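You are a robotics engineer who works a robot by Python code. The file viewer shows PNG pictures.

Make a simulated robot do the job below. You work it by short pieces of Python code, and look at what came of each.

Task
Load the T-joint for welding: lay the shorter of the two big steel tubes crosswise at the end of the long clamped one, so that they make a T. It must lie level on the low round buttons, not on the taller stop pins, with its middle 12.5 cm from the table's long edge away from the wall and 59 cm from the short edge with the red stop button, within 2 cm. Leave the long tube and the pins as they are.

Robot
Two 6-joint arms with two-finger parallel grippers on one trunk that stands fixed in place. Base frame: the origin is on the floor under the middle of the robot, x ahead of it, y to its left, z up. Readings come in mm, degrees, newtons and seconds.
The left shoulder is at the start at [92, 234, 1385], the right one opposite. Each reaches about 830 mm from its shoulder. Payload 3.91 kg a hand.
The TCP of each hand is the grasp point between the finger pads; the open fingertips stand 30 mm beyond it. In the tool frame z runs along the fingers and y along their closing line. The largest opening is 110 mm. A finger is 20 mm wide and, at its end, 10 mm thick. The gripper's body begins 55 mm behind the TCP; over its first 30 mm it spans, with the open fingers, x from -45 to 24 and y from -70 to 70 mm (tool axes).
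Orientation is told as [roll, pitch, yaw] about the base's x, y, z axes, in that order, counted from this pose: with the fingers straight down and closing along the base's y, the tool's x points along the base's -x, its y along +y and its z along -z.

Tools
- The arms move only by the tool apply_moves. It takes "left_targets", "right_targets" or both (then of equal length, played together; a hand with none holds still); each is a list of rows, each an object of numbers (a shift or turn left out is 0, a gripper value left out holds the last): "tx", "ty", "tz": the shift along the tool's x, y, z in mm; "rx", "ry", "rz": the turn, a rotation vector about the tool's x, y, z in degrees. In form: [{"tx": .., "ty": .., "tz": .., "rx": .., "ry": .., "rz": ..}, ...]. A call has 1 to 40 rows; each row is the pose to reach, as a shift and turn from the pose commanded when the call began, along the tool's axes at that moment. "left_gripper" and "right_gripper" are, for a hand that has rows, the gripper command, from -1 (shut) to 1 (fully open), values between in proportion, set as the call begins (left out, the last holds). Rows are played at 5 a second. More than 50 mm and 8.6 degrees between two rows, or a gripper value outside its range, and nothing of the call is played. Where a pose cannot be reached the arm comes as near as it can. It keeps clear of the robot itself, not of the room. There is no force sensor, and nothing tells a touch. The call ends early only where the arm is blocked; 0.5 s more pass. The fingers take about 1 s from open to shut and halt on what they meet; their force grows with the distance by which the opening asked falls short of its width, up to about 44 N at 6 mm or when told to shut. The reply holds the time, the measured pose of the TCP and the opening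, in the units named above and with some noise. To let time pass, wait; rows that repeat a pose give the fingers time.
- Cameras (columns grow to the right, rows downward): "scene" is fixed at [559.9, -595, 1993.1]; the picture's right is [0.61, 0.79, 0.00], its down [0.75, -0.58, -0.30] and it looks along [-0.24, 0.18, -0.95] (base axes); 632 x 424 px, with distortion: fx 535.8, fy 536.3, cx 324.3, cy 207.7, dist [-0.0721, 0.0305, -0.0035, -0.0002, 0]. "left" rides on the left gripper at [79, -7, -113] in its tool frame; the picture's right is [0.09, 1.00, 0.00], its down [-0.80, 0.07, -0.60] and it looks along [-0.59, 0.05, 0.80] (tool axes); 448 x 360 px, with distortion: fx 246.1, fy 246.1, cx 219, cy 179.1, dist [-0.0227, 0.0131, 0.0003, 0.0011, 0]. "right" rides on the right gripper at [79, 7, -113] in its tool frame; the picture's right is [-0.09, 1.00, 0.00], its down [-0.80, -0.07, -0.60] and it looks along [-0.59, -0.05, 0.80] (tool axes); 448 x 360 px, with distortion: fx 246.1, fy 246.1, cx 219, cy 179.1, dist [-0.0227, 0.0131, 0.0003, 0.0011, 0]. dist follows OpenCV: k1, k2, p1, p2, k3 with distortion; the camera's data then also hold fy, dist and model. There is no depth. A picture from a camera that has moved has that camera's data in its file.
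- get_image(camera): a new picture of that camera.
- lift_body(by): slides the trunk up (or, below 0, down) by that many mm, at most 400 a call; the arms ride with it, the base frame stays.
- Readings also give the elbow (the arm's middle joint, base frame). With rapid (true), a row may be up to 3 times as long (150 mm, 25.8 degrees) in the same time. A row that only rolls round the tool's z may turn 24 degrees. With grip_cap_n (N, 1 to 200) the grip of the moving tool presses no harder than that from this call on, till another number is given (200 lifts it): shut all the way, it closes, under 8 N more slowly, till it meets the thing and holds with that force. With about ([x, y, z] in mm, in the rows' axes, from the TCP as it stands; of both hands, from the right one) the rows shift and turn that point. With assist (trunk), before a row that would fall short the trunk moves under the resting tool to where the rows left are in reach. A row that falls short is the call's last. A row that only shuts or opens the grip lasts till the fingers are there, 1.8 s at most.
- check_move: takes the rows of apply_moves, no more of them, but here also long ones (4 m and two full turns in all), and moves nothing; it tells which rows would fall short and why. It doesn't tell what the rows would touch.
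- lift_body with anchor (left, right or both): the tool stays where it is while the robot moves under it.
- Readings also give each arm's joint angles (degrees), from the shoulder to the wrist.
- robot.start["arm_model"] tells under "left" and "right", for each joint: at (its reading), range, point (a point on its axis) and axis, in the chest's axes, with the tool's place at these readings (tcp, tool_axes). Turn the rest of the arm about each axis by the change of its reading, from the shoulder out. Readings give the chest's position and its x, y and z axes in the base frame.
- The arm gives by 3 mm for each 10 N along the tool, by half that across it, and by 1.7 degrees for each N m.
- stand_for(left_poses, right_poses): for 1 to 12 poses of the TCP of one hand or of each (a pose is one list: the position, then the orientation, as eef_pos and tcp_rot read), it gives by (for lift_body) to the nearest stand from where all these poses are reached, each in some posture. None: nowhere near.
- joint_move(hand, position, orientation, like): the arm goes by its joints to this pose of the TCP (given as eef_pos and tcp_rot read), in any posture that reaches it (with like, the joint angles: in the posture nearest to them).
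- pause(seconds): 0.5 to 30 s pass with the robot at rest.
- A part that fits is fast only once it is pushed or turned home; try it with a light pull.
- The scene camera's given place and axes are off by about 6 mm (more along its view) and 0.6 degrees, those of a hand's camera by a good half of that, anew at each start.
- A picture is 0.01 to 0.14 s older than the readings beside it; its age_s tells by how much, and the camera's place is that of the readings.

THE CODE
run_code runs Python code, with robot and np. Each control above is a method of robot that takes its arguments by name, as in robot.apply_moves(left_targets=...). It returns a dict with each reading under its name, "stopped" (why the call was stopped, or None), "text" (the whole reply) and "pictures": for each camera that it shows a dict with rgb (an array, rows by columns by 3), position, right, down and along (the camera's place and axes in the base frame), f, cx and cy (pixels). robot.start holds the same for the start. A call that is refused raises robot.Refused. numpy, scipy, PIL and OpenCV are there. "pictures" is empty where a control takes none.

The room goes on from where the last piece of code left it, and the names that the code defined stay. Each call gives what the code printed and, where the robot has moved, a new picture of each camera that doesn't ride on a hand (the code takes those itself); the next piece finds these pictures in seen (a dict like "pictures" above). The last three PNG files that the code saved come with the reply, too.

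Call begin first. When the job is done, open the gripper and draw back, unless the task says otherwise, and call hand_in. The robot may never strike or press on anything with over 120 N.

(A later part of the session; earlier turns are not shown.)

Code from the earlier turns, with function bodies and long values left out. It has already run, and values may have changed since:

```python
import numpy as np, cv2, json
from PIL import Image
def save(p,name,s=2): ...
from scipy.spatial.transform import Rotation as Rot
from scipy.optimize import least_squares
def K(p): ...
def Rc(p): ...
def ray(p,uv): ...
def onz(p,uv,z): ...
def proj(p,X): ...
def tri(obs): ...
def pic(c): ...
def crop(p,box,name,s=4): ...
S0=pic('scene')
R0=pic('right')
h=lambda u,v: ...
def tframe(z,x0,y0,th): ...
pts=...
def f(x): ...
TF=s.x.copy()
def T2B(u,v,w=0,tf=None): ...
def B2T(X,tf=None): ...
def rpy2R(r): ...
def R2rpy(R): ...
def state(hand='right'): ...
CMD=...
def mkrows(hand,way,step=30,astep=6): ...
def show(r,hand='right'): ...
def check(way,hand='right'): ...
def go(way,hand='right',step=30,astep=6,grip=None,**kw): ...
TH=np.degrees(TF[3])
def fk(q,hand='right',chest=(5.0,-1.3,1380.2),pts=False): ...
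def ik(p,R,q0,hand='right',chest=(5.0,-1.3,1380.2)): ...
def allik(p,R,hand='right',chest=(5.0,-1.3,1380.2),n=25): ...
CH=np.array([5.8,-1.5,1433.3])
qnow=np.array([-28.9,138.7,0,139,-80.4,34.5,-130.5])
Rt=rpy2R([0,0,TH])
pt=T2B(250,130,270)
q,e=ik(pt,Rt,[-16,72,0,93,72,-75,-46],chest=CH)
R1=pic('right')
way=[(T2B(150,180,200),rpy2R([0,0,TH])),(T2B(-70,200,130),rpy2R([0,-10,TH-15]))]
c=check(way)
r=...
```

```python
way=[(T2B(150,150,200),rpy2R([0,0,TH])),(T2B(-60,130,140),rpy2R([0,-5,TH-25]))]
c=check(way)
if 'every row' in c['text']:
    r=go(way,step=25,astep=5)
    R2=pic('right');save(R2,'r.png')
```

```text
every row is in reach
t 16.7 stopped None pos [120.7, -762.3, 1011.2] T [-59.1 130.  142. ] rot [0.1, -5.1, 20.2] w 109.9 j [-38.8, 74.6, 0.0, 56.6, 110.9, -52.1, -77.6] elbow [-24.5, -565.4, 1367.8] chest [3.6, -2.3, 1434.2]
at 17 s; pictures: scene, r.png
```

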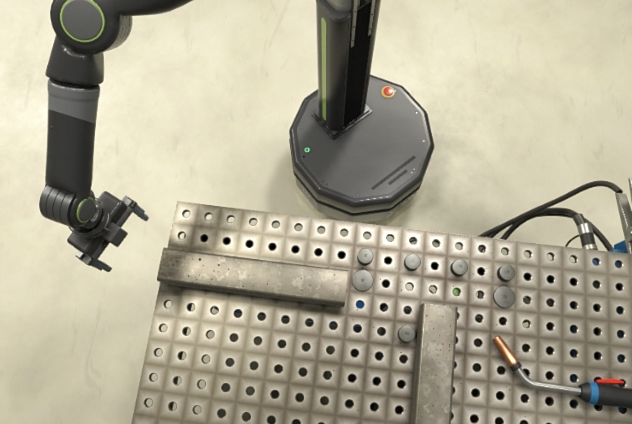

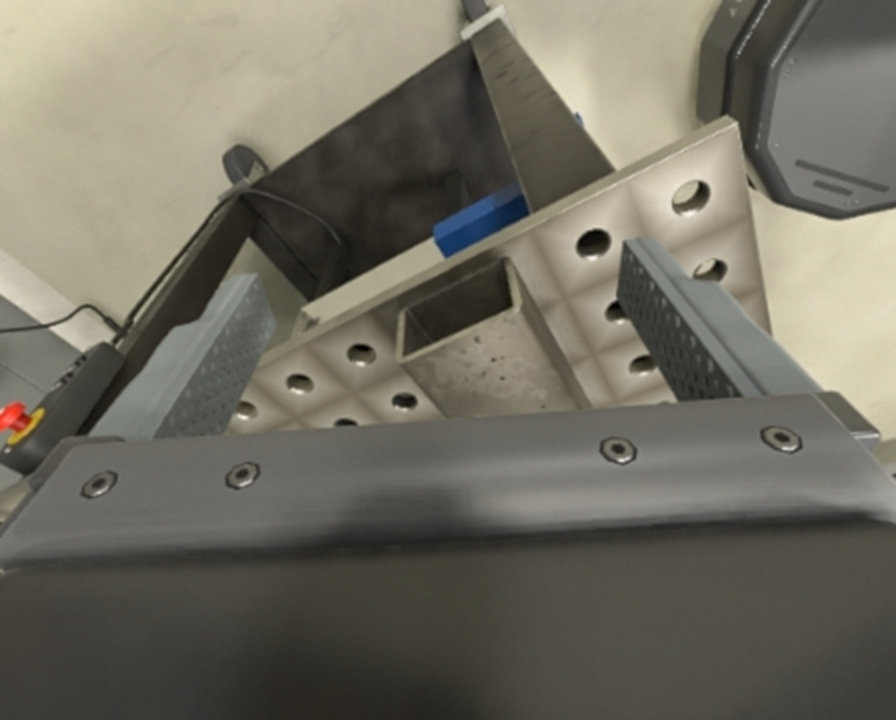

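```python
RT=rpy2R([0,0,TH])
r=go([(T2B(-10,140,150),RT)],step=25,astep=5); robot.pause(seconds=0.5); R3=pic('right');save(R3,'r3.png')
r=go([(T2B(360,140,140),RT)],step=30,astep=5); robot.pause(seconds=0.5); R4=pic('right');save(R4,'r4.png')
r=go([(T2B(550,125,150),RT)],step=30,astep=5); robot.pause(seconds=0.5); R5=pic('right');save(R5,'r5.png')
```

```text
t 18.3 stopped None pos [162.3, -734.5, 1020.4] T [-10.1 140.  151.2] rot [0.1, 0.2, 45.5] w 109.9 j [-37.7, 77.4, 0.0, 67.9, 97.3, -53.2, -83.8] elbow [-11.4, -569.3, 1380.7] chest [4.1, -2.0, 1434.2]
t 22.0 stopped None pos [423.4, -473.1, 1010.0] T [359.4 141.1 140.8] rot [0.1, 0.2, 45.3] w 109.9 j [5.2, 43.1, 0.0, 92.6, 43.2, -96.9, -42.2] elbow [129.0, -473.7, 1183.4] chest [5.9, -2.6, 1435.2]
t 24.9 stopped None pos [548.5, -327.0, 1018.9] T [551.2 126.9 149.7] rot [0.1, 0.2, 45.3] w 109.9 j [26.1, 19.0, 0.0, 80.5, 19.2, -106.2, -41.9] elbow [257.8, -335.9, 1146.1] chest [8.4, -0.1, 1434.0]
at 25 s; pictures: scene, r3.png, r4.png, r5.png
```

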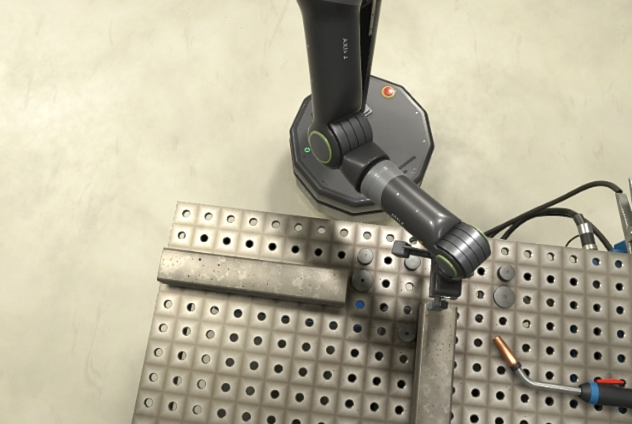

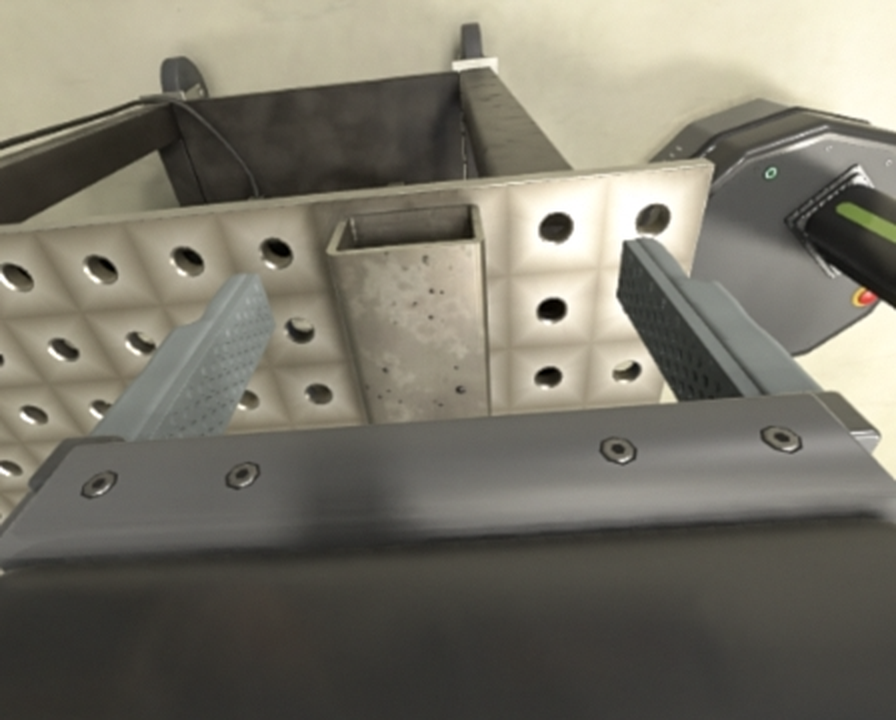

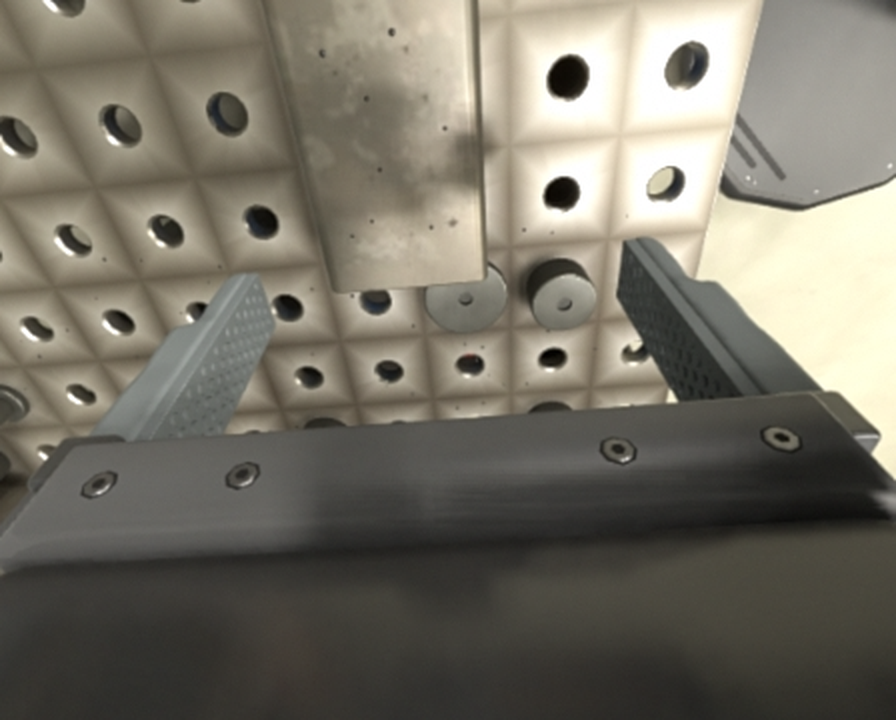

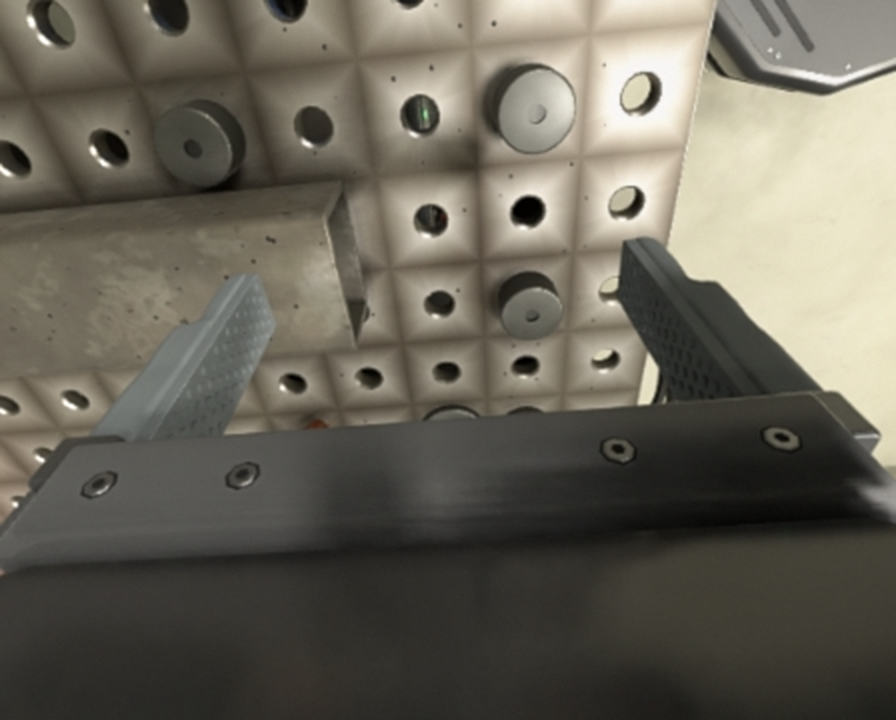

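```python
def rect(p,u0,u1,v0,v1,w=0,s=3,tf=None):
    us=np.arange(u0,u1,1/s);vs=np.arange(v0,v1,1/s)
    o,U,V=tframe(*(TF if tf is None else tf))
    UU,VV=np.meshgrid(us,vs)
    X=o+UU[...,None]*U+VV[...,None]*V+np.array([0,0,w])
    Xc=(X.reshape(-1,3)-p['position'])@Rc(p).T
    x=Xc[:,0]/Xc[:,2];y=Xc[:,1]/Xc[:,2];r2=x*x+y*y;k1,k2,p1,p2,k3=p['dist']
    d=1+k1*r2+k2*r2*r2
    xd=x*d+2*p1*x*y+p2*(r2+2*x*x);yd=y*d+p1*(r2+2*y*y)+2*p2*x*y
    mx=(xd*p['f']+p['cx']);my=(yd*p['fy']+p['cy']);mx[Xc[:,2]<1]=-99
    return cv2.remap(p['rgb'],mx.reshape(UU.shape).astype(np.float32),my.reshape(UU.shape).astype(np.float32),cv2.INTER_CUBIC)
def drawgrid(im,u0,v0,s):
    im=im.copy()
    for i in range(24):
        for j in range(16):
            cv2.circle(im,(int((25+50*i-u0)*s*16),int((25+50*j-v0)*s*16)),int(8*s*16),(255,0,0),1,cv2.LINE_AA,4)
    return im
for nm,p,b in [('a',R3,(-30,170,-20,330)),('b',R4,(280,520,-20,330)),('c',R5,(470,750,-20,330))]:
    Image.fromarray(drawgrid(rect(p,*b),b[0],b[2],3)).save(nm+'.png')
```

```text
at 25 s; pictures: a.png, b.png, c.png
```

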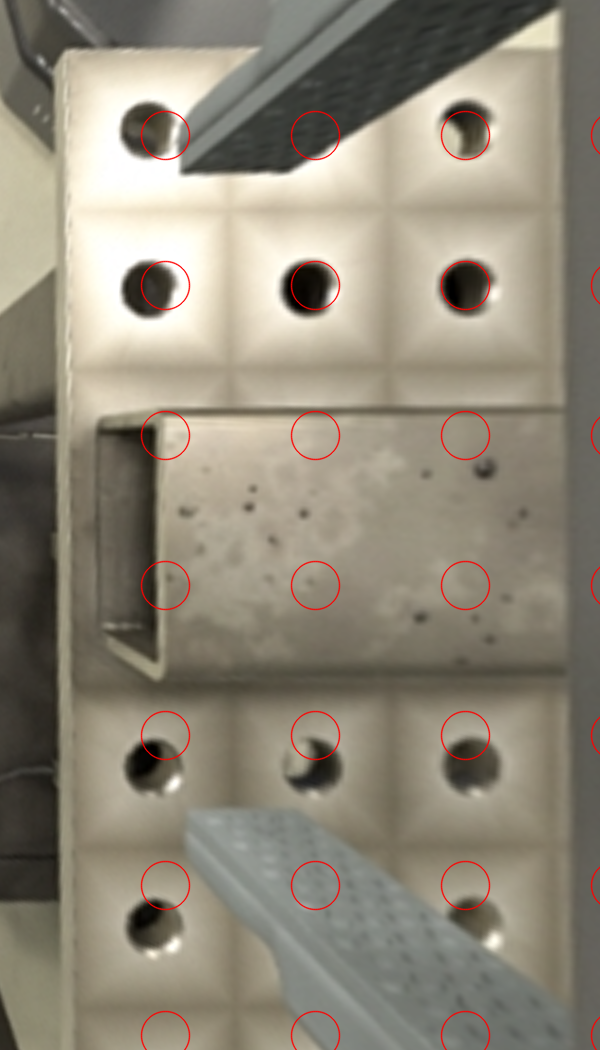

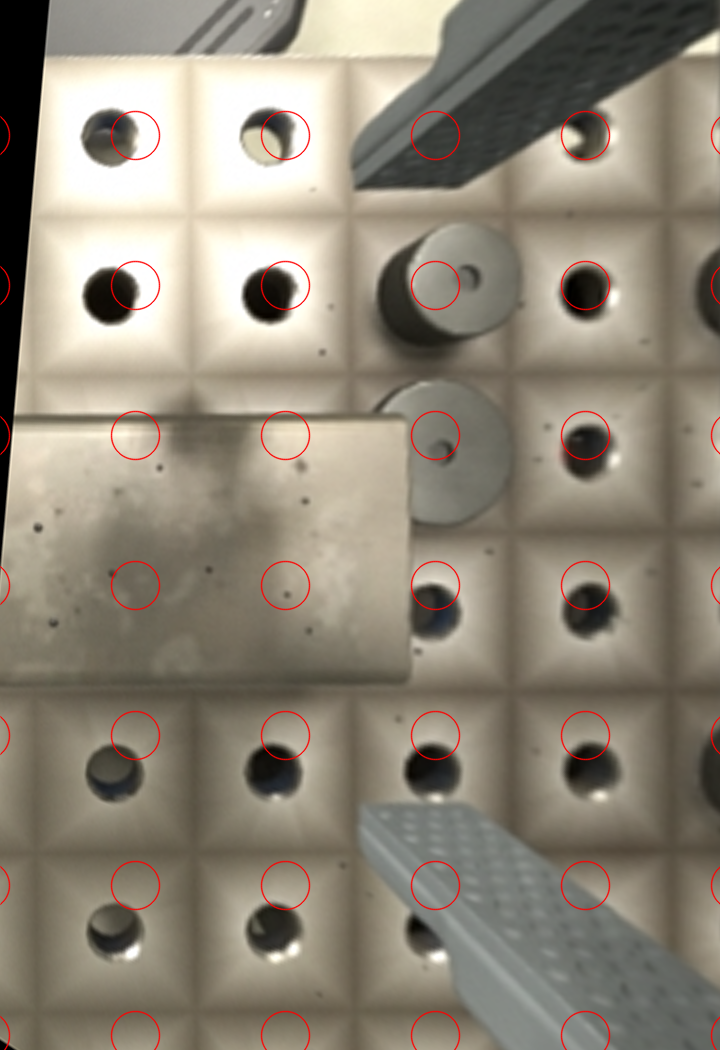

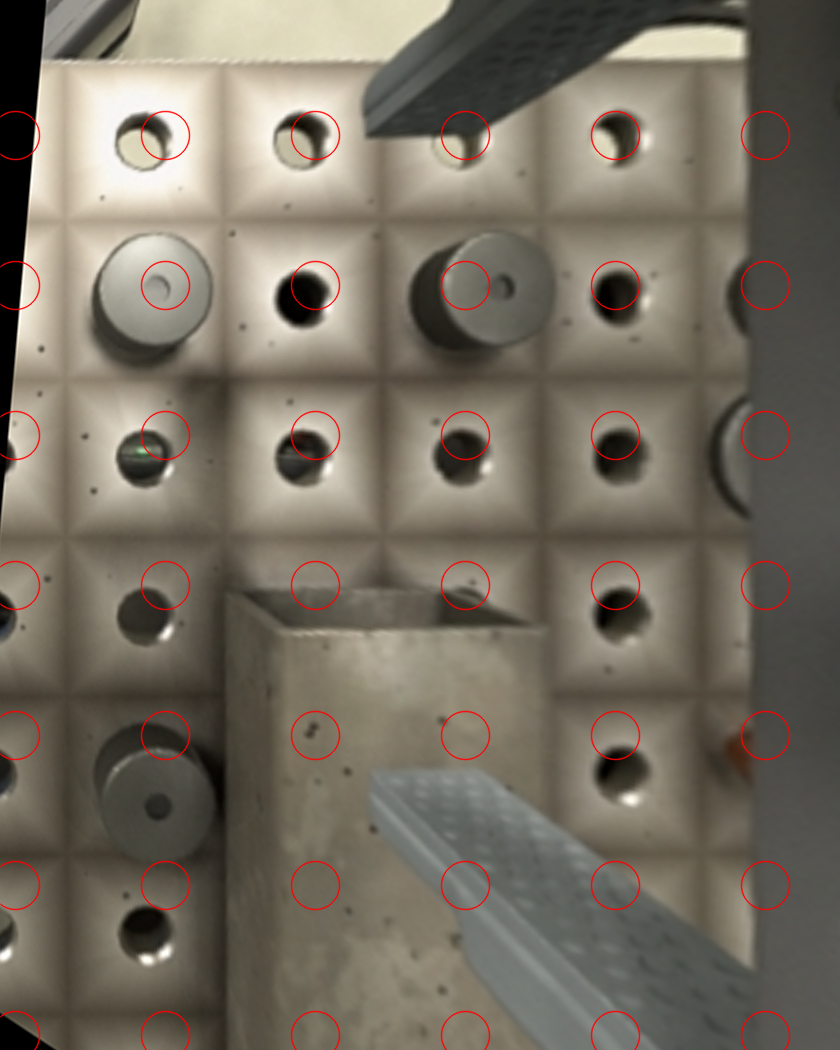

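```python
def fromrect(p,b,xy,s=3,w=0): return proj(p,T2B(b[0]+xy[0]/s,b[2]+xy[1]/s,w))[0]
OBS=[]
b=(-30,170,-20,330)
for ij,xy in {(0,0):(150,130),(2,0):(467,128),(0,1):(150,289),(1,1):(309,289),(2,1):(468,287),(0,4):(153,767),(1,4):(312,767),(2,4):(471,766),(0,5):(154,927)}.items(): OBS.append(('R3',ij,fromrect(R3,b,xy)))
b=(280,520,-20,330)
for ij,xy in {(6,0):(110,137),(7,0):(268,136),(6,1):(111,296),(7,1):(270,295),(9,1):(588,293),(9,2):(589,452),(9,3):(590,611),(8,3):(432,611),(6,4):(114,773),(7,4):(273,772),(8,4):(432,771),(9,4):(591,771),(6,5):(115,932),(7,5):(274,931)}.items(): OBS.append(('R4',ij,fromrect(R4,b,xy)))
b=(470,750,-20,330)
for ij,xy in {(10,0):(143,141),(11,0):(301,140),(13,0):(619,138),(11,1):(302,299),(13,1):(620,297),(10,2):(144,458),(11,2):(303,458),(12,2):(462,457),(13,2):(621,456),(10,3):(145,617),(13,3):(622,615),(13,4):(622,774),(10,5):(146,935)}.items(): OBS.append(('R5',ij,fromrect(R5,b,xy)))
for ij,uv in {(3,1):(507,71),(4,1):(509,150),(5,1):(510,217),(6,1):(511,276),(3,0):(584,63),(3,4):(284,96),(4,4):(302,173),(6,4):(332,293),(3,7):(72,121)}.items():
    print(ij,B2T(onz(R1,h(*uv),883)))
for ij,uv in {(9,1):(459,286),(6,1):(322,183)}.items():
    print(ij,B2T(onz(R0,h(*uv),883)))
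```

```text
(3, 1) [[214.   81.5  13.8]]
(4, 1) [[263.6  80.6  13.8]]
(5, 1) [[313.   80.3  13.8]]
(6, 1) [[363.7  79.8  13.8]]
(3, 0) [[214.   31.6  13.8]]
(3, 4) [[214.5 231.   13.8]]
(4, 4) [[265.3 231.7  13.8]]
(6, 4) [[365.3 231.5  13.8]]
(3, 7) [[215.2 381.8  13.8]]
(9, 1) [[469.5  76.7  13.8]]
(6, 1) [[319.2  77.4  13.8]]
at 25 s; pictures: none, as the robot has not moved
```

```python
for ij,uv in {(4,1):(507,71),(5,1):(509,150),(6,1):(510,217),(7,1):(511,276),(4,0):(584,63),(4,4):(284,96),(5,4):(302,173),(7,4):(332,293),(4,7):(72,121)}.items(): OBS.append(('R1',ij,np.array(h(*uv))))
for ij,uv in {(9,1):(459,286),(6,1):(322,183),(5,1):(268,141),(4,1):(208,97),(3,1):(143,47),(7,1):(372,219),(8,0):(496,247),(7,0):(454,211),(11,1):(534,341)}.items(): OBS.append(('R0',ij,np.array(h(*uv))))
for ij,uv in {(0,0):(691,196),(0,1):(593,243),(0,4):(361,353),(0,5):(299,383),(1,4):(404,401)}.items(): OBS.append(('R2',ij,np.array(h(*uv))))
for ij,uv in pts.items(): OBS.append(('S0',ij,np.array(h(*uv))))
def corr(p,c):
    q=dict(p);M=Rc(p); q['position']=np.array(p['position'])+c[:3]@M
    M2=Rot.from_rotvec(np.radians(c[3:6])).as_matrix().T@M
    q['right'],q['down'],q['along']=M2; return q
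def fb(x,fixpitch=False):
    tf=x[:4];pitch=50 if fixpitch else x[4];cr=x[5:11];cs=x[11:17]
    P={n:corr(globals()[n],cs if n[0]=='S' else cr) for n in set(o[0] for o in OBS)}
    res=[(proj(P[n],T2B(pitch*(i+.5),pitch*(j+.5),0,tf))[0]-uv)/0.7 for n,(i,j),uv in OBS]
    return np.r_[np.concatenate(res),cr[:3]/2.5,cr[3:]/.3,cs[:3]/[5,5,10],cs[3:]/.5,(x[4]-50)/5]
x0=np.r_[TF,50,np.zeros(12)]
for fp in (False,True):
    s=least_squares(fb,x0,args=(fp,));np.set_printoptions(precision=2);print(s.x,np.degrees(s.x[3]),s.cost)
    rr=s.fun[:2*len(OBS)].reshape(-1,2)*.7
    for n in sorted(set(o[0] for o in OBS)):
        k=[o[0]==n for o in OBS];print(n,rr[k].mean(0),rr[k].std(0))
```

```text
[ 874.74   80.   -639.86    0.79   50.31   -9.16    4.12   13.24   -0.05   -0.24    0.28    0.46    3.29  -15.73   -0.51   -0.05    0.23] 44.99933333654519 1434.1727938047673
R0 [-1.08 -1.18] [9.36 7.5 ]
R1 [0.14 0.38] [0.43 0.43]
R2 [1.67 1.45] [0.23 0.86]
R3 [-0.39 -1.07] [0.21 0.35]
R4 [-0.04 -0.27] [0.47 0.4 ]
R5 [-0.01  0.83] [0.16 0.19]
S0 [0.   0.01] [0.23 0.21]
[ 872.24   81.63 -638.19    0.79   50.     -7.97    2.09   16.39   -0.1    -0.28    0.27    0.85    3.91   -6.16   -0.53   -0.06    0.23] 45.00738785826304 1494.101397926976
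R0 [-1.44 -1.46] [9.44 7.51]
R1 [0.24 0.59] [0.33 0.39]
R2 [2.46 2.38] [0.5 1.2]
R3 [-0.3   0.47] [0.35 0.27]
R4 [-0.06 -0.4 ] [0.37 0.37]
R5 [-0.21 -0.36] [0.21 0.19]
S0 [0.   0.01] [0.23 0.21]
at 25 s; pictures: none, as the robot has not moved
```

```python
for o,e in zip(OBS,rr):
    if o[0]=='R0': print(o[1],e,B2T(onz(R0,o[2],880)))
OBS=[o for o,e in zip(OBS,rr) if not(o[0]=='R0' and np.linalg.norm(e)>9)]
OB_all=OBS; OBS=[o for o in OBS if o[0]!='R0']
for fp in (False,True):
    s=least_squares(fb,x0,args=(fp,));print(s.x,np.degrees(s.x[3]),s.cost)
    rr=s.fun[:2*len(OBS)].reshape(-1,2)*.7
    for n in sorted(set(o[0] for o in OBS)):
        k=[o[0]==n for o in OBS];print(n,rr[k].mean(0),rr[k].std(0))
```

```text
(9, 1) [2.92 1.8 ] [[470.59  77.85  10.85]]
(6, 1) [3.71 2.17] [[319.27  78.58  10.85]]
(5, 1) [3.95 2.98] [[268.44  77.84  10.85]]
(4, 1) [4.57 2.83] [[217.97  78.82  10.85]]
(3, 1) [4.58 3.28] [[167.95  78.41  10.85]]
(7, 1) [3.22 2.65] [[369.34  77.19  10.85]]
(8, 0) [-18.06 -15.04] [[470.14  26.93  10.85]]
(7, 0) [-19.98 -15.94] [[419.45  26.21  10.85]]
(11, 1) [2.13 2.1 ] [[571.11  76.02  10.85]]
[ 882.34   69.45 -634.      0.79   50.1     1.88    2.65    3.87   -0.27   -0.19    0.49   -1.42   -1.03  -16.49   -0.04   -0.11    0.25] 44.97983880502159 15.279027670734237
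R1 [0.03 0.35] [0.33 0.33]
R2 [-0.15 -0.03] [0.22 0.4 ]
R3 [-0.02 -0.06] [0.31 0.12]
R4 [ 0.12 -0.19] [0.3  0.14]
R5 [-0.07  0.06] [0.14 0.18]
S0 [-0. -0.] [0.23 0.17]
[ 882.69   68.78 -632.76    0.79   50.      3.26    2.09    3.66   -0.32   -0.16    0.51   -1.43   -1.39  -14.31    0.01   -0.12    0.26] 44.97904227898744 20.255939685442833
R1 [-0.    0.37] [0.33 0.33]
R2 [-0.1   0.03] [0.25 0.44]
R3 [0.04 0.44] [0.46 0.23]
R4 [ 0.14 -0.2 ] [0.3  0.15]
R5 [-0.12 -0.3 ] [0.19 0.15]
S0 [-0. -0.] [0.24 0.17]
at 25 s; pictures: none, as the robot has not moved
```

```python
TF=s.x[:4].copy();CR=s.x[5:11].copy();CS=s.x[11:17].copy();TH=np.degrees(TF[3]);RT=rpy2R([0,0,TH])
np.set_printoptions(precision=1)
cR=lambda p:corr(p,CR); cS=lambda p:corr(p,CS)
crop(R3,(150,85,260,145),'a.png',10)
crop(R2,(180,115,290,195),'b.png',10)
crop(R5,(130,70,300,200),'c.png',7)
```

```text
at 25 s; pictures: a.png, b.png, c.png
```

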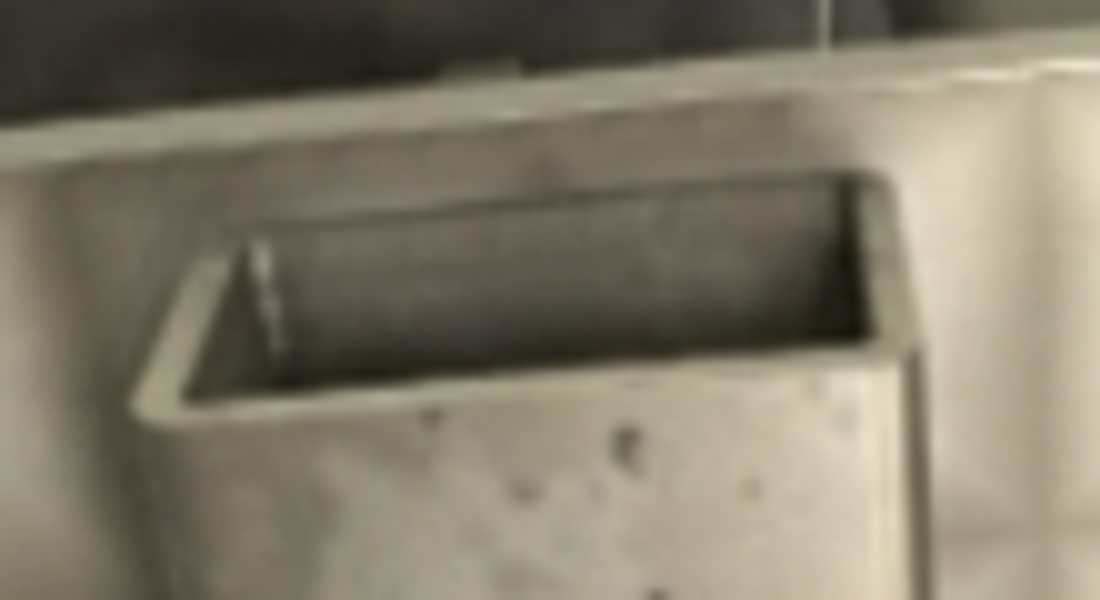

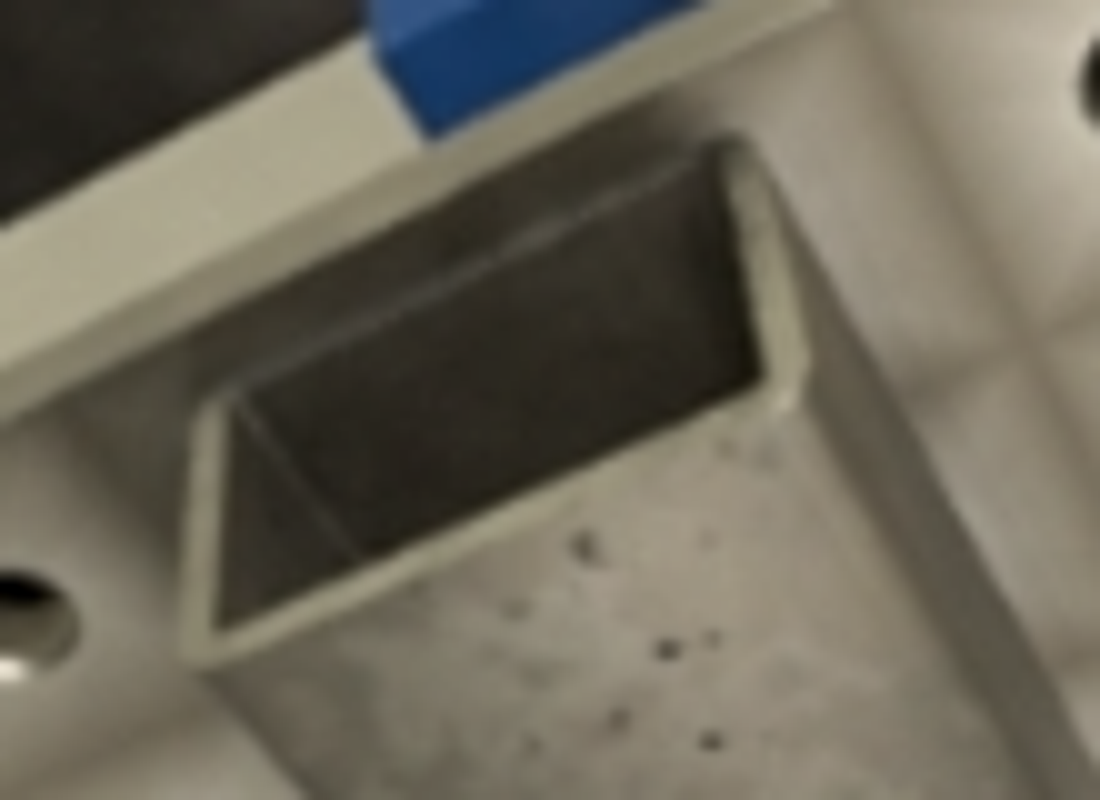

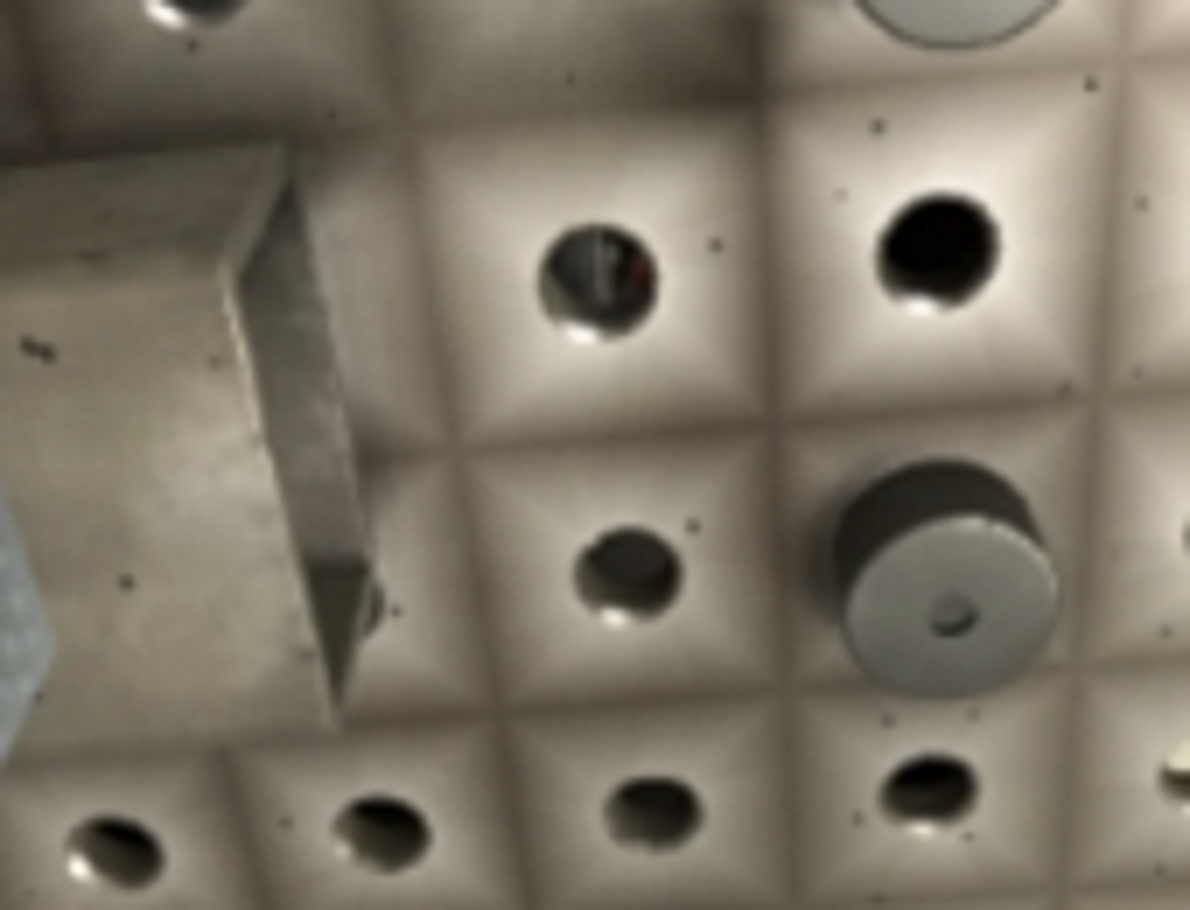

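```python
def cc(box,s,x,y): return np.array([box[0]+(x+.5)/s-.5,box[1]+(y+.5)/s-.5])
a=lambda x,y:cc((150,85),10,x,y); b=lambda x,y:cc((180,115),10,x,y); c=lambda x,y:cc((130,70),7,x,y)
def TT(obs):
    X,e=tri(obs);print(B2T(X),e)
print('speckles');TT([(cR(R3),a(626,445)),(cR(R2),b(584,548))]);TT([(cR(R3),a(522,490)),(cR(R2),b(515,608))])
TT([(cR(R4),h(391,32)),(cR(R1),h(412,237))])
TT([(cR(R3),h(460,390)),(cS(S0),cc((140,220),5,299,197))])
print('corners')
TT([(cR(R3),a(128,428)),(cR(R2),b(178,675))]);TT([(cR(R3),a(922,358)),(cR(R2),b(815,400))])
print(B2T(onz(cR(R3),[a(205,238),a(888,165)],TF[0])),B2T(onz(cR(R2),[b(198,395),b(745,122)],TF[0])))
for w in (40,45,50):
    print(w,'near top',B2T(onz(cR(R3),[a(128,428),a(922,358)],TF[0]+w)).ravel(),'far top',B2T(onz(cR(R4),[h(332,293),h(487,280)],TF[0]+w)).ravel(),B2T(onz(cR(R1),[h(379,338),h(464,332)],TF[0]+w)).ravel())
    print('   long top',B2T(onz(cR(R5),[c(222,265),c(335,728)],TF[0]+w)).ravel())
print('long bottom',B2T(onz(cR(R5),[c(292,142),c(372,560)],TF[0])).ravel())
print('pins')
TT([(cR(R4),h(565,304)),(cR(R1),h(514,341)),(cS(S0),cc((330,230),5,178,127))])
TT([(cR(R4),h(466,299)),(cR(R1),h(455,336)),(cS(S0),cc((330,230),5,163,250))])
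TT([(cR(R5),h(537,113)),(cS(S0),cc((330,230),5,415,157))])
TT([(cR(R5),h(532,316)),(cS(S0),cc((330,230),5,653,182))])
for w in (20,25): print(B2T(onz(cR(R5),[h(499,108),h(576,108),c(846,610),c(1057,595),h(532,316)],TF[0]+w)))
print(B2T(onz(cR(R4),[h(426,300),h(507,295)],TF[0]+5)))
```

```text
speckles
[ 10.3 141.   53.4] [array([0.4, 0.3]), array([-0.4, -0.1])]
[ 14.1 150.5  52.8] [array([0.5, 0.3]), array([-0.5, -0.1])]
[298.3 142.8  81.9] [array([-2.6,  0.2]), array([ 1.1, -0.1])]
[ 87.6 131.2  50.1] [array([-0.2, -0. ]), array([ 0. , -0.1])]
corners
[  5.4 183.6  52.1] [array([0.4, 0.2]), array([-0.4, -0.1])]
[  4.5 115.3  54.6] [array([0.7, 0.5]), array([-0.8, -0.2])]
[[  7.7 186.    0. ]
 [  6.5 115.2   0. ]] [[  8.6 185.7   0. ]
 [  8.3 115.9   0. ]]
40 near top [ 10.4 187.3  40.   10.3 115.   40. ] far top [397.1 186.4  40.  397.1 115.4  40. ] [398.2 185.6  40.  399.4 117.   40. ]
   long top [553.3 168.9  40.  623.6 168.4  40. ]
45 near top [  8.2 185.9  45.    8.1 115.3  45. ] far top [394.4 185.   45.  394.4 115.8  45. ] [394.9 184.6  45.  396.  117.   45. ]
   long top [551.5 167.6  45.  620.1 167.1  45. ]
50 near top [  6.  184.4  50.    5.9 115.6  50. ] far top [391.8 183.5  50.  391.8 116.1  50. ] [391.6 183.6  50.  392.7 117.   50. ]
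   long top [549.8 166.3  50.  616.7 165.8  50. ]
long bottom [550.6 165.8   0.  618.4 166.6   0. ]
pins
[425.2  74.7  20.9] [array([0.1, 0.6]), array([ 0.1, -0.3]), array([-0.1,  0.1])]
[425.  124.9   7. ] [array([-0.,  0.]), array([0.1, 0. ]), array([-0. ,  0.1])]
[526.6  73.6  13.1] [array([-0., -0.]), array([ 0., -0.])]
[626.1  74.4  19.7] [array([0.4, 0.1]), array([-0. ,  0.2])]
[[521.9  90.6  20. ]
 [524.8  58.5  20. ]
 [622.9  91.3  20. ]
 [623.2  59.1  20. ]
 [625.8  74.8  20. ]]
[[521.   91.1  25. ]
 [523.8  59.7  25. ]
 [619.8  91.8  25. ]
 [620.1  60.3  25. ]
 [622.6  75.7  25. ]]
[[424.7 146.5   5. ]
 [425.6 102.6   5. ]]
at 25 s; pictures: none, as the robot has not moved
```

```python
c_=check([(T2B(199.5,150,150),RT),(T2B(199.5,150,53),RT),(T2B(199.5,150,125),RT),(T2B(533,128,125),RT),(T2B(533,128,58),RT)])
r=go([(T2B(199.5,150,150),RT),(T2B(199.5,150,100),RT)],step=30,grip=1); robot.pause(seconds=0.5)
R6=pic('right');save(R6,'r.png')
def overlay(p,name,lines,s=3,box=None):
    im=cv2.resize(p['rgb'],None,fx=s,fy=s,interpolation=cv2.INTER_CUBIC)
    for A,B,col in lines:
        P=np.array([T2B(*(np.array(A)+(np.array(B)-np.array(A))*t)) for t in np.linspace(0,1,30)])
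        ok=((P-p['position'])@Rc(p).T)[:,2]>20
        q=((proj(p,P[ok])+.5)*s-.5)
        q=q[np.abs(q).max(1)<4000]
        cv2.polylines(im,[(q*16).astype(np.int32)],False,col,1,cv2.LINE_AA,4)
    if box: im=im[box[1]*s:box[3]*s,box[0]*s:box[2]*s]
    Image.fromarray(im).save(name)
overlay(cR(R6),'r.png',[((130,115.5,48),(392,115.5,48),(255,0,0)),((130,184.5,48),(392,184.5,48),(255,0,0))]+[((130,v,0),(400,v,0),(0,0,255)) for v in (25,75,225,275)])
```

```text
every row is in reach
t 29.1 stopped None pos [315.3, -598.4, 981.1] T [198.7 149.9  98.4] rot [0.1, 0.2, 44.9] w 109.9 j [-12.7, 59.6, 0.0, 83.6, 61.2, -74.5, -53.8] elbow [41.4, -537.0, 1261.6] chest [6.2, -3.4, 1435.3]
at 30 s; pictures: scene, r.png
```

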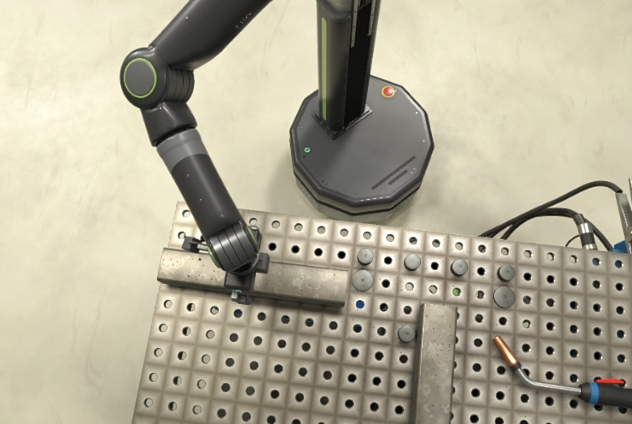

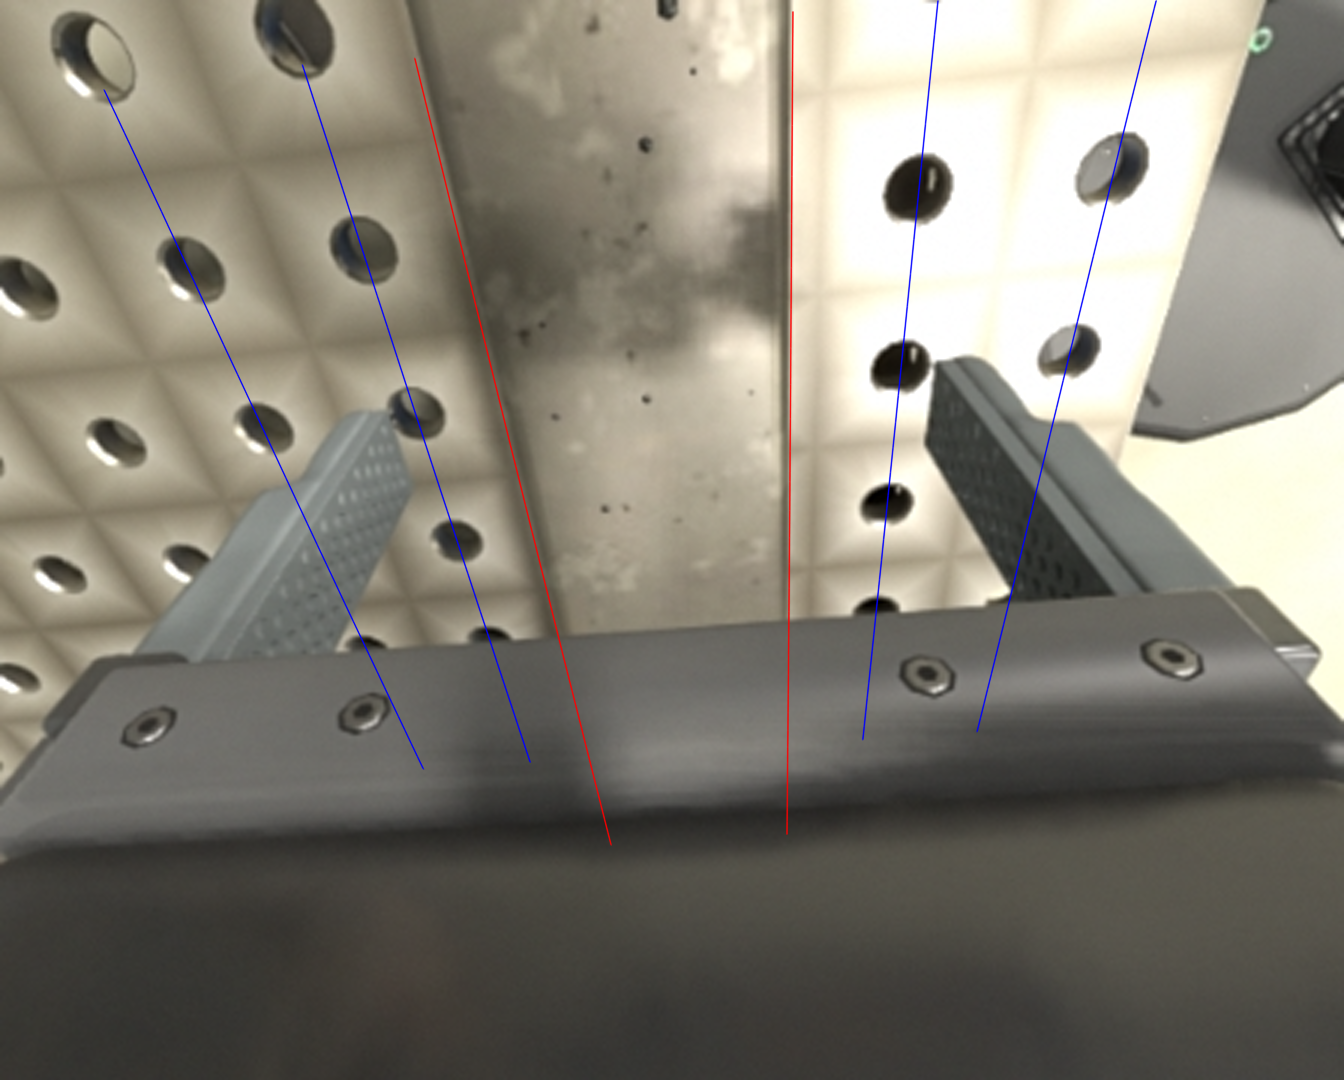

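```python
rr_=robot.pause(seconds=0.5);P=np.array(rr_['right_eef_pos']);Rm=rpy2R(rr_['right_tcp_rot'])
for t in [(10,55,30),(-10,55,30),(10,-55,30),(-10,-55,30)]:
    print(t,(proj(cR(R6),P+Rm@np.array(t))[0]+.5)*3,(proj(R6,P+Rm@np.array(t))[0]+.5)*3)
r=go([(T2B(200,150,54),RT)],step=10); robot.pause(seconds=0.5)
R7=pic('right');save(R7,'r.png')
```

```text
(10, 55, 30) [910.6 356.6] [919.4 377.7]
(-10, 55, 30) [901.  443.5] [908.7 461.3]
(10, -55, 30) [377.1 406.7] [397.8 421.1]
(-10, -55, 30) [405.8 486.7] [423.6 498.8]
t 31.5 stopped None pos [314.8, -598.1, 934.9] T [198.5 149.4  52.2] rot [0.1, 0.2, 44.9] w 109.9 j [-9.6, 53.0, 0.0, 76.2, 55.9, -72.6, -58.8] elbow [50.2, -513.0, 1223.8] chest [6.3, -3.3, 1435.3]
at 32 s; pictures: scene, r.png
```

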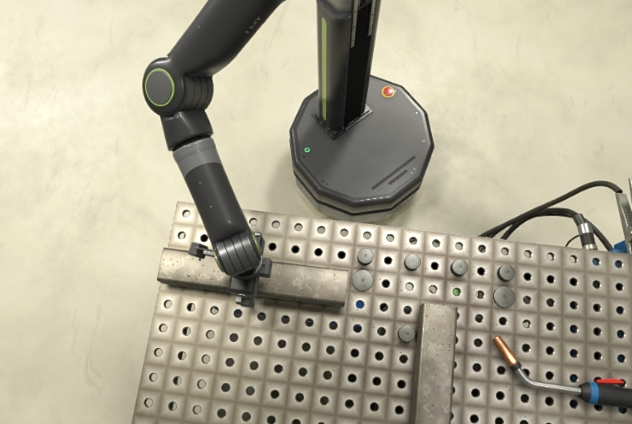

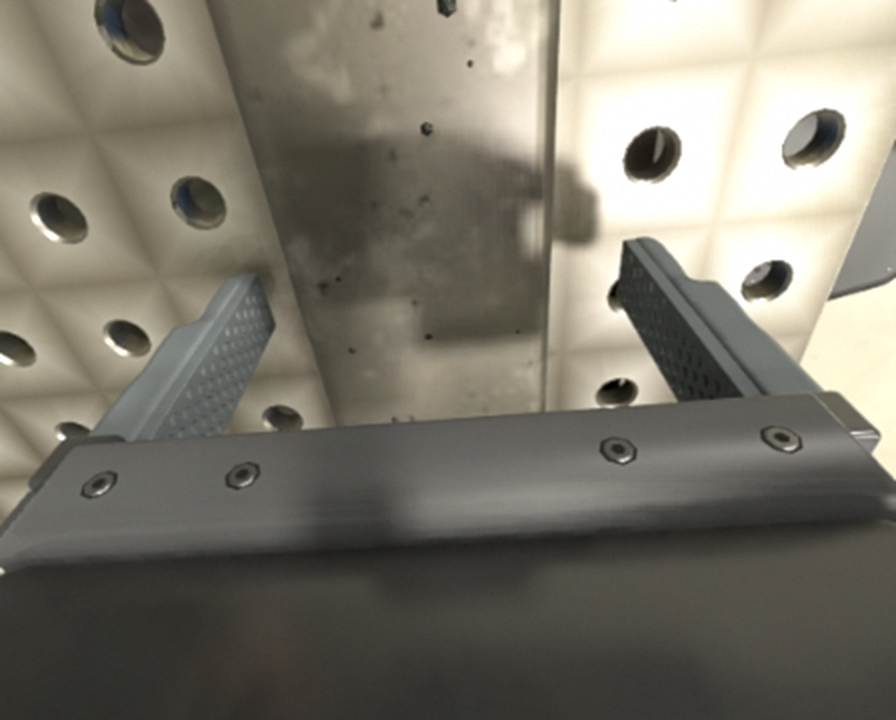

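```python
crop(R7,(105,125,155,175),'a.png',16);crop(R7,(295,110,345,160),'b.png',16)
rr_=robot.pause(seconds=0.5);P7=np.array(rr_['right_eef_pos']);Rm7=rpy2R(rr_['right_tcp_rot']);print(P7,rr_['right_tcp_rot'])
print(Rm7.T@(R7['position']-P7),Rc(R7)@Rm7)
```

```text
[ 314.8 -598.1  935.3] [0.1, 0.2, 44.9]
[  76.9    5.6 -113.1] [[-0.1  1.  -0. ]
 [-0.8 -0.1 -0.6]
 [-0.6 -0.1  0.8]]
at 33 s; pictures: scene, a.png, b.png
```

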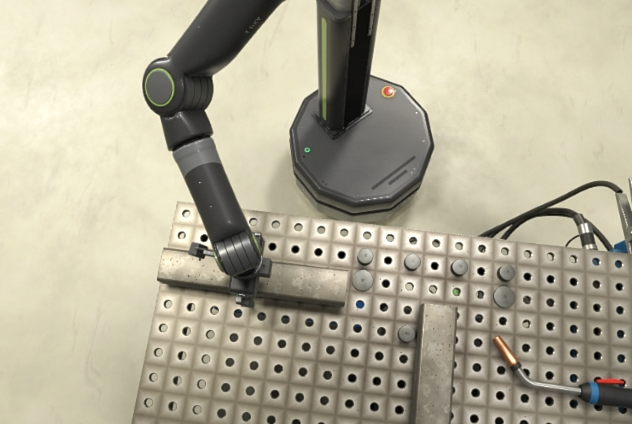

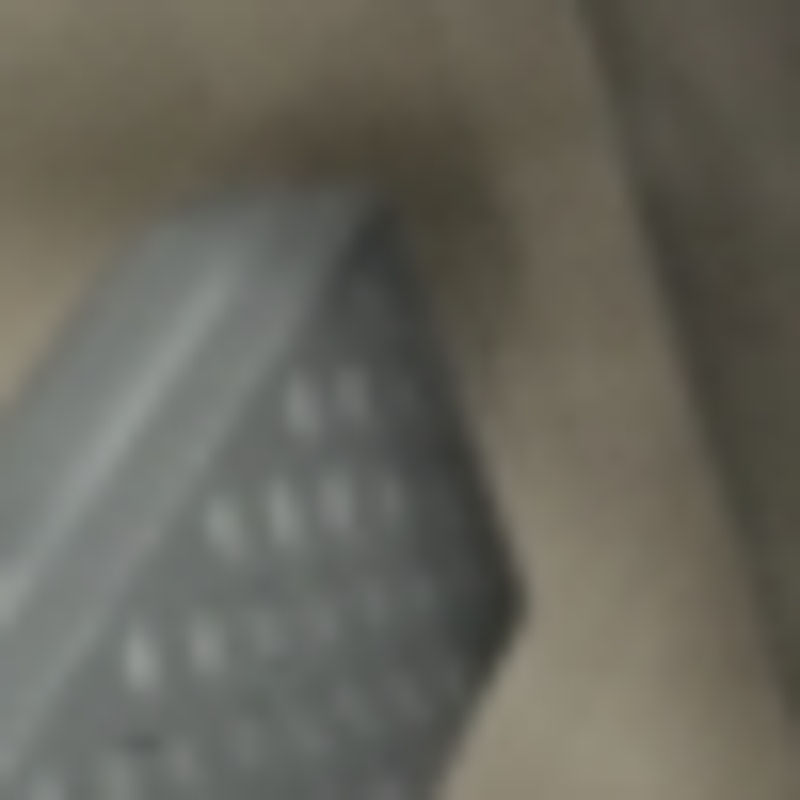

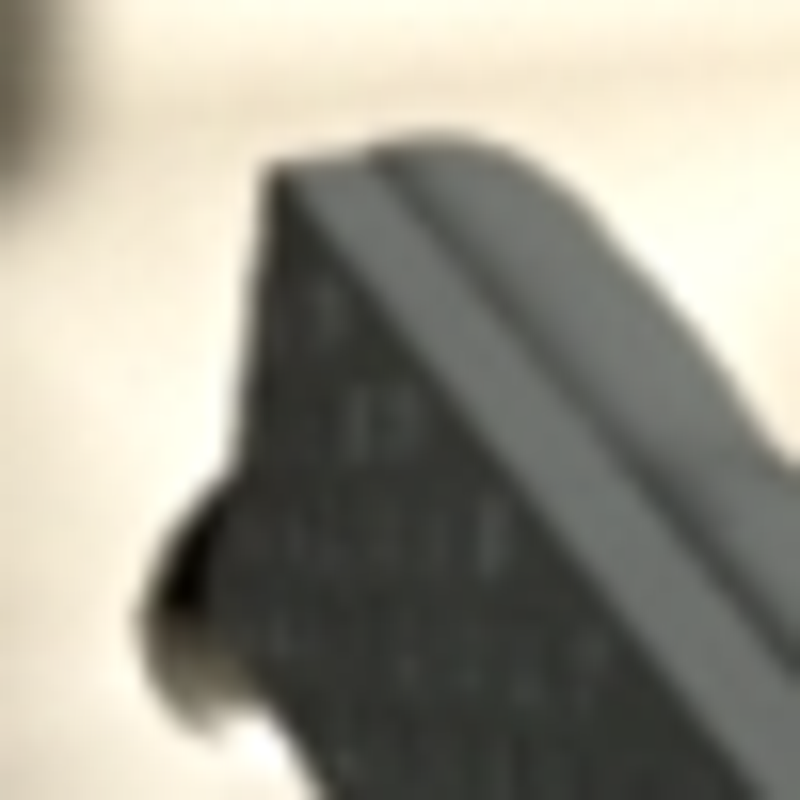

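```python
def pnp(p,holes,extra=(),prior=(4,.6)):
    X=np.array([T2B(25+50*i,25+50*j) for i,j in holes]+[T2B(*e[0]) for e in extra]);uv=np.array(list(holes.values())+[e[1] for e in extra],float)
    f=lambda c:np.r_[((proj(corr(p,c),X)-uv)/.5).ravel(),c[:3]/prior[0],c[3:]/prior[1]]
    s=least_squares(f,np.zeros(6));print('pnp',s.x,'rms',np.sqrt(np.mean((s.fun[:-6]*.5)**2)).round(2))
    return corr(p,s.x)
FT=np.array([cc((105,125),16,385,190),cc((105,125),16,528,605),cc((295,110),16,268,162),h(617.3,295.5)])
def fingers(p,FT=FT,half=55):
    def f(x):
        o=T2B(x[0],x[1],x[2]);R=rpy2R([0,0,TH+x[3]])
        return (proj(p,[o+R@np.array(t) for t in [(x[4],-half,0),(-x[4],-half,0),(x[4],half,0),(-x[4],half,0)]])-FT).ravel()
    c=B2T(p['position'])
    s=least_squares(f,[c[0]+79,c[1]+7,c[2]-143,0,10]);print('tips u v w yaw halfw',s.x,s.fun);return s.x
Q7=pnp(cR(R7),{(2,4):h(130,27),(3,4):h(198,202),(3,5):h(59,217),(4,5):h(127,338),(3,1):h(652,154),(3,0):h(814,138),(4,0):h(766,279),(5,1):h(616,392),(5,4):h(282,418)})
print(B2T(Q7['position']),B2T(R7['position']));fingers(Q7)
for w in (45,48,50): print(B2T(onz(Q7,[h(207,5),h(334,420),h(559,5),h(546,405)],TF[0]+w)).ravel())
TT([(Q7,h(426,129)),(cR(R6),np.array([645,145])/3-.33)]);TT([(Q7,h(429,337)),(cR(R6),np.array([646,399])/3-.33)])
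```

```text
pnp [ 1.6  1.1  0.8  0.2 -0.1  0.1] rms 0.34
[127.7 139.5 164.4] [122.  143.9 166. ]
tips u v w yaw halfw [199.5 145.6  28.4  -0.2   9.4] [ 0.   0.1 -0.  -0.1  0.4 -0.1 -0.4  0. ]
[124.1 184.7  45.  237.2 184.9  45.  131.3 115.3  45.  237.9 114.9  45. ]
[124.2 183.6  48.  234.5 183.8  48.  131.2 115.9  48.  235.1 115.6  48. ]
[124.3 182.8  50.  232.6 183.   50.  131.2 116.3  50.  233.3 116.   50. ]
[143.  142.8  86.6] [array([-0.8, -0.1]), array([0.5, 0.1])]
[195.5 148.5  63. ] [array([-0.5, -0. ]), array([0.4, 0. ])]
at 33 s; pictures: none, as the robot has not moved
```

```python
r=go([(T2B(200,154,52),RT)],step=10); robot.pause(seconds=0.5)
R8=pic('right')
r=go([(T2B(200,154,52),RT)],grip=-1); r=robot.pause(seconds=1);show(r)
R9=pic('right');save(R9,'r.png')
```

```text
t 33.1 stopped None pos [320.6, -601.6, 935.3] T [200.2 156.   52.6] rot [0.1, 0.1, 44.9] w 109.9 j [-8.7, 52.8, 0.0, 74.9, 55.7, -72.7, -59.7] elbow [55.8, -512.1, 1222.0] chest [6.5, -3.4, 1435.3]
t 34.9 stopped None pos [318.6, -600.9, 934.1] T [199.2 154.   51.4] rot [-0.1, 0.1, 44.9] w 69.9 j [-8.9, 52.8, 0.0, 75.1, 55.7, -72.4, -59.5] elbow [52.3, -514.8, 1223.1] chest [6.0, -1.1, 1433.5]
t 35.9 stopped None pos [318.6, -600.9, 934.1] T [199.2 154.   51.4] rot [-0.1, 0.1, 44.9] w 69.9 j [-8.9, 52.8, 0.0, 75.1, 55.7, -72.4, -59.5] elbow [56.1, -514.2, 1222.5] chest [5.8, -1.1, 1433.5]
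at 36 s; pictures: scene, r.png
```

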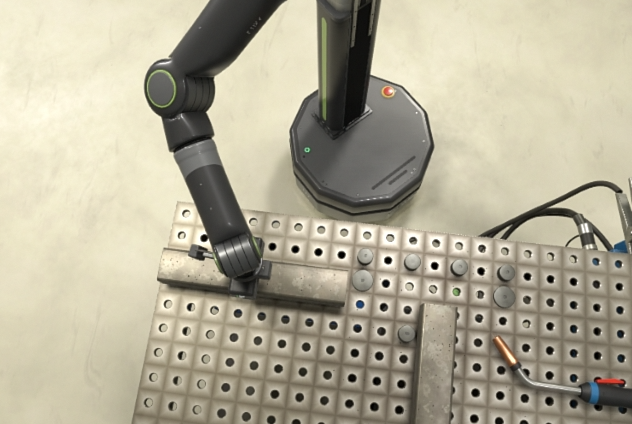

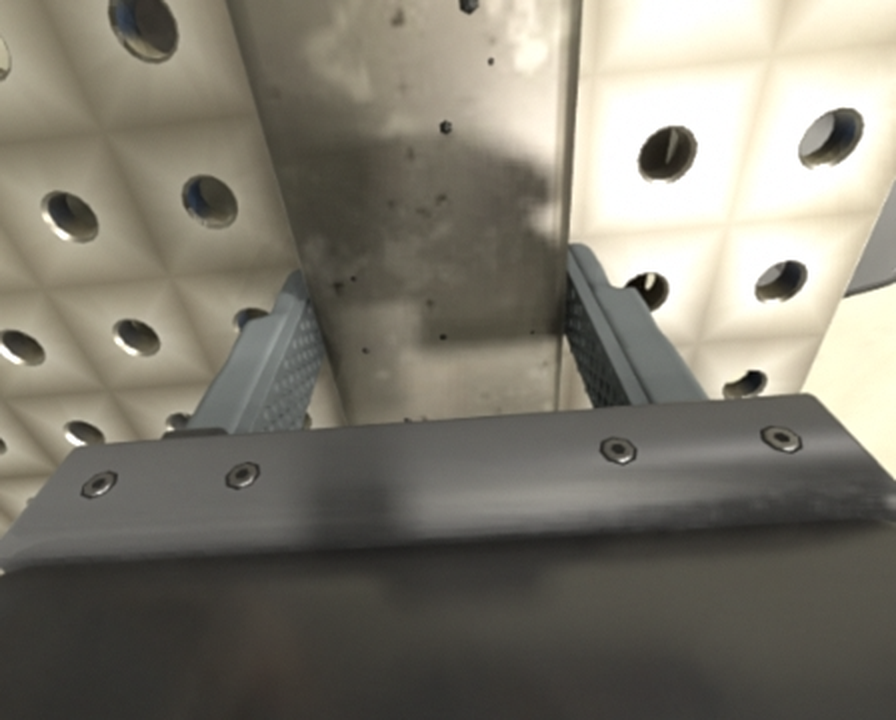

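```python
S1=pic('scene')
r=go([(T2B(200,154,76),RT)],step=4); r=robot.pause(seconds=1);show(r)
R10=pic('right');save(R10,'r.png');S2=pic('scene')
crop(S2,(140,200,380,330),'c.png',5)
```

```text
t 37.6 stopped None pos [318.9, -601.8, 957.9] T [198.8 154.9  75.2] rot [0.2, 0.0, 44.9] w 69.9 j [-10.9, 56.3, 0.0, 80.1, 58.4, -73.9, -56.1] elbow [47.8, -525.7, 1239.5] chest [7.7, -7.9, 1434.6]
t 38.6 stopped None pos [320.1, -602.3, 958.0] T [199.3 156.1  75.3] rot [0.1, 0.0, 44.9] w 69.9 j [-11.0, 56.4, 0.0, 80.3, 58.4, -73.9, -56.0] elbow [47.8, -525.7, 1239.5] chest [7.7, -7.6, 1434.7]
at 39 s; pictures: scene, r.png, c.png
```

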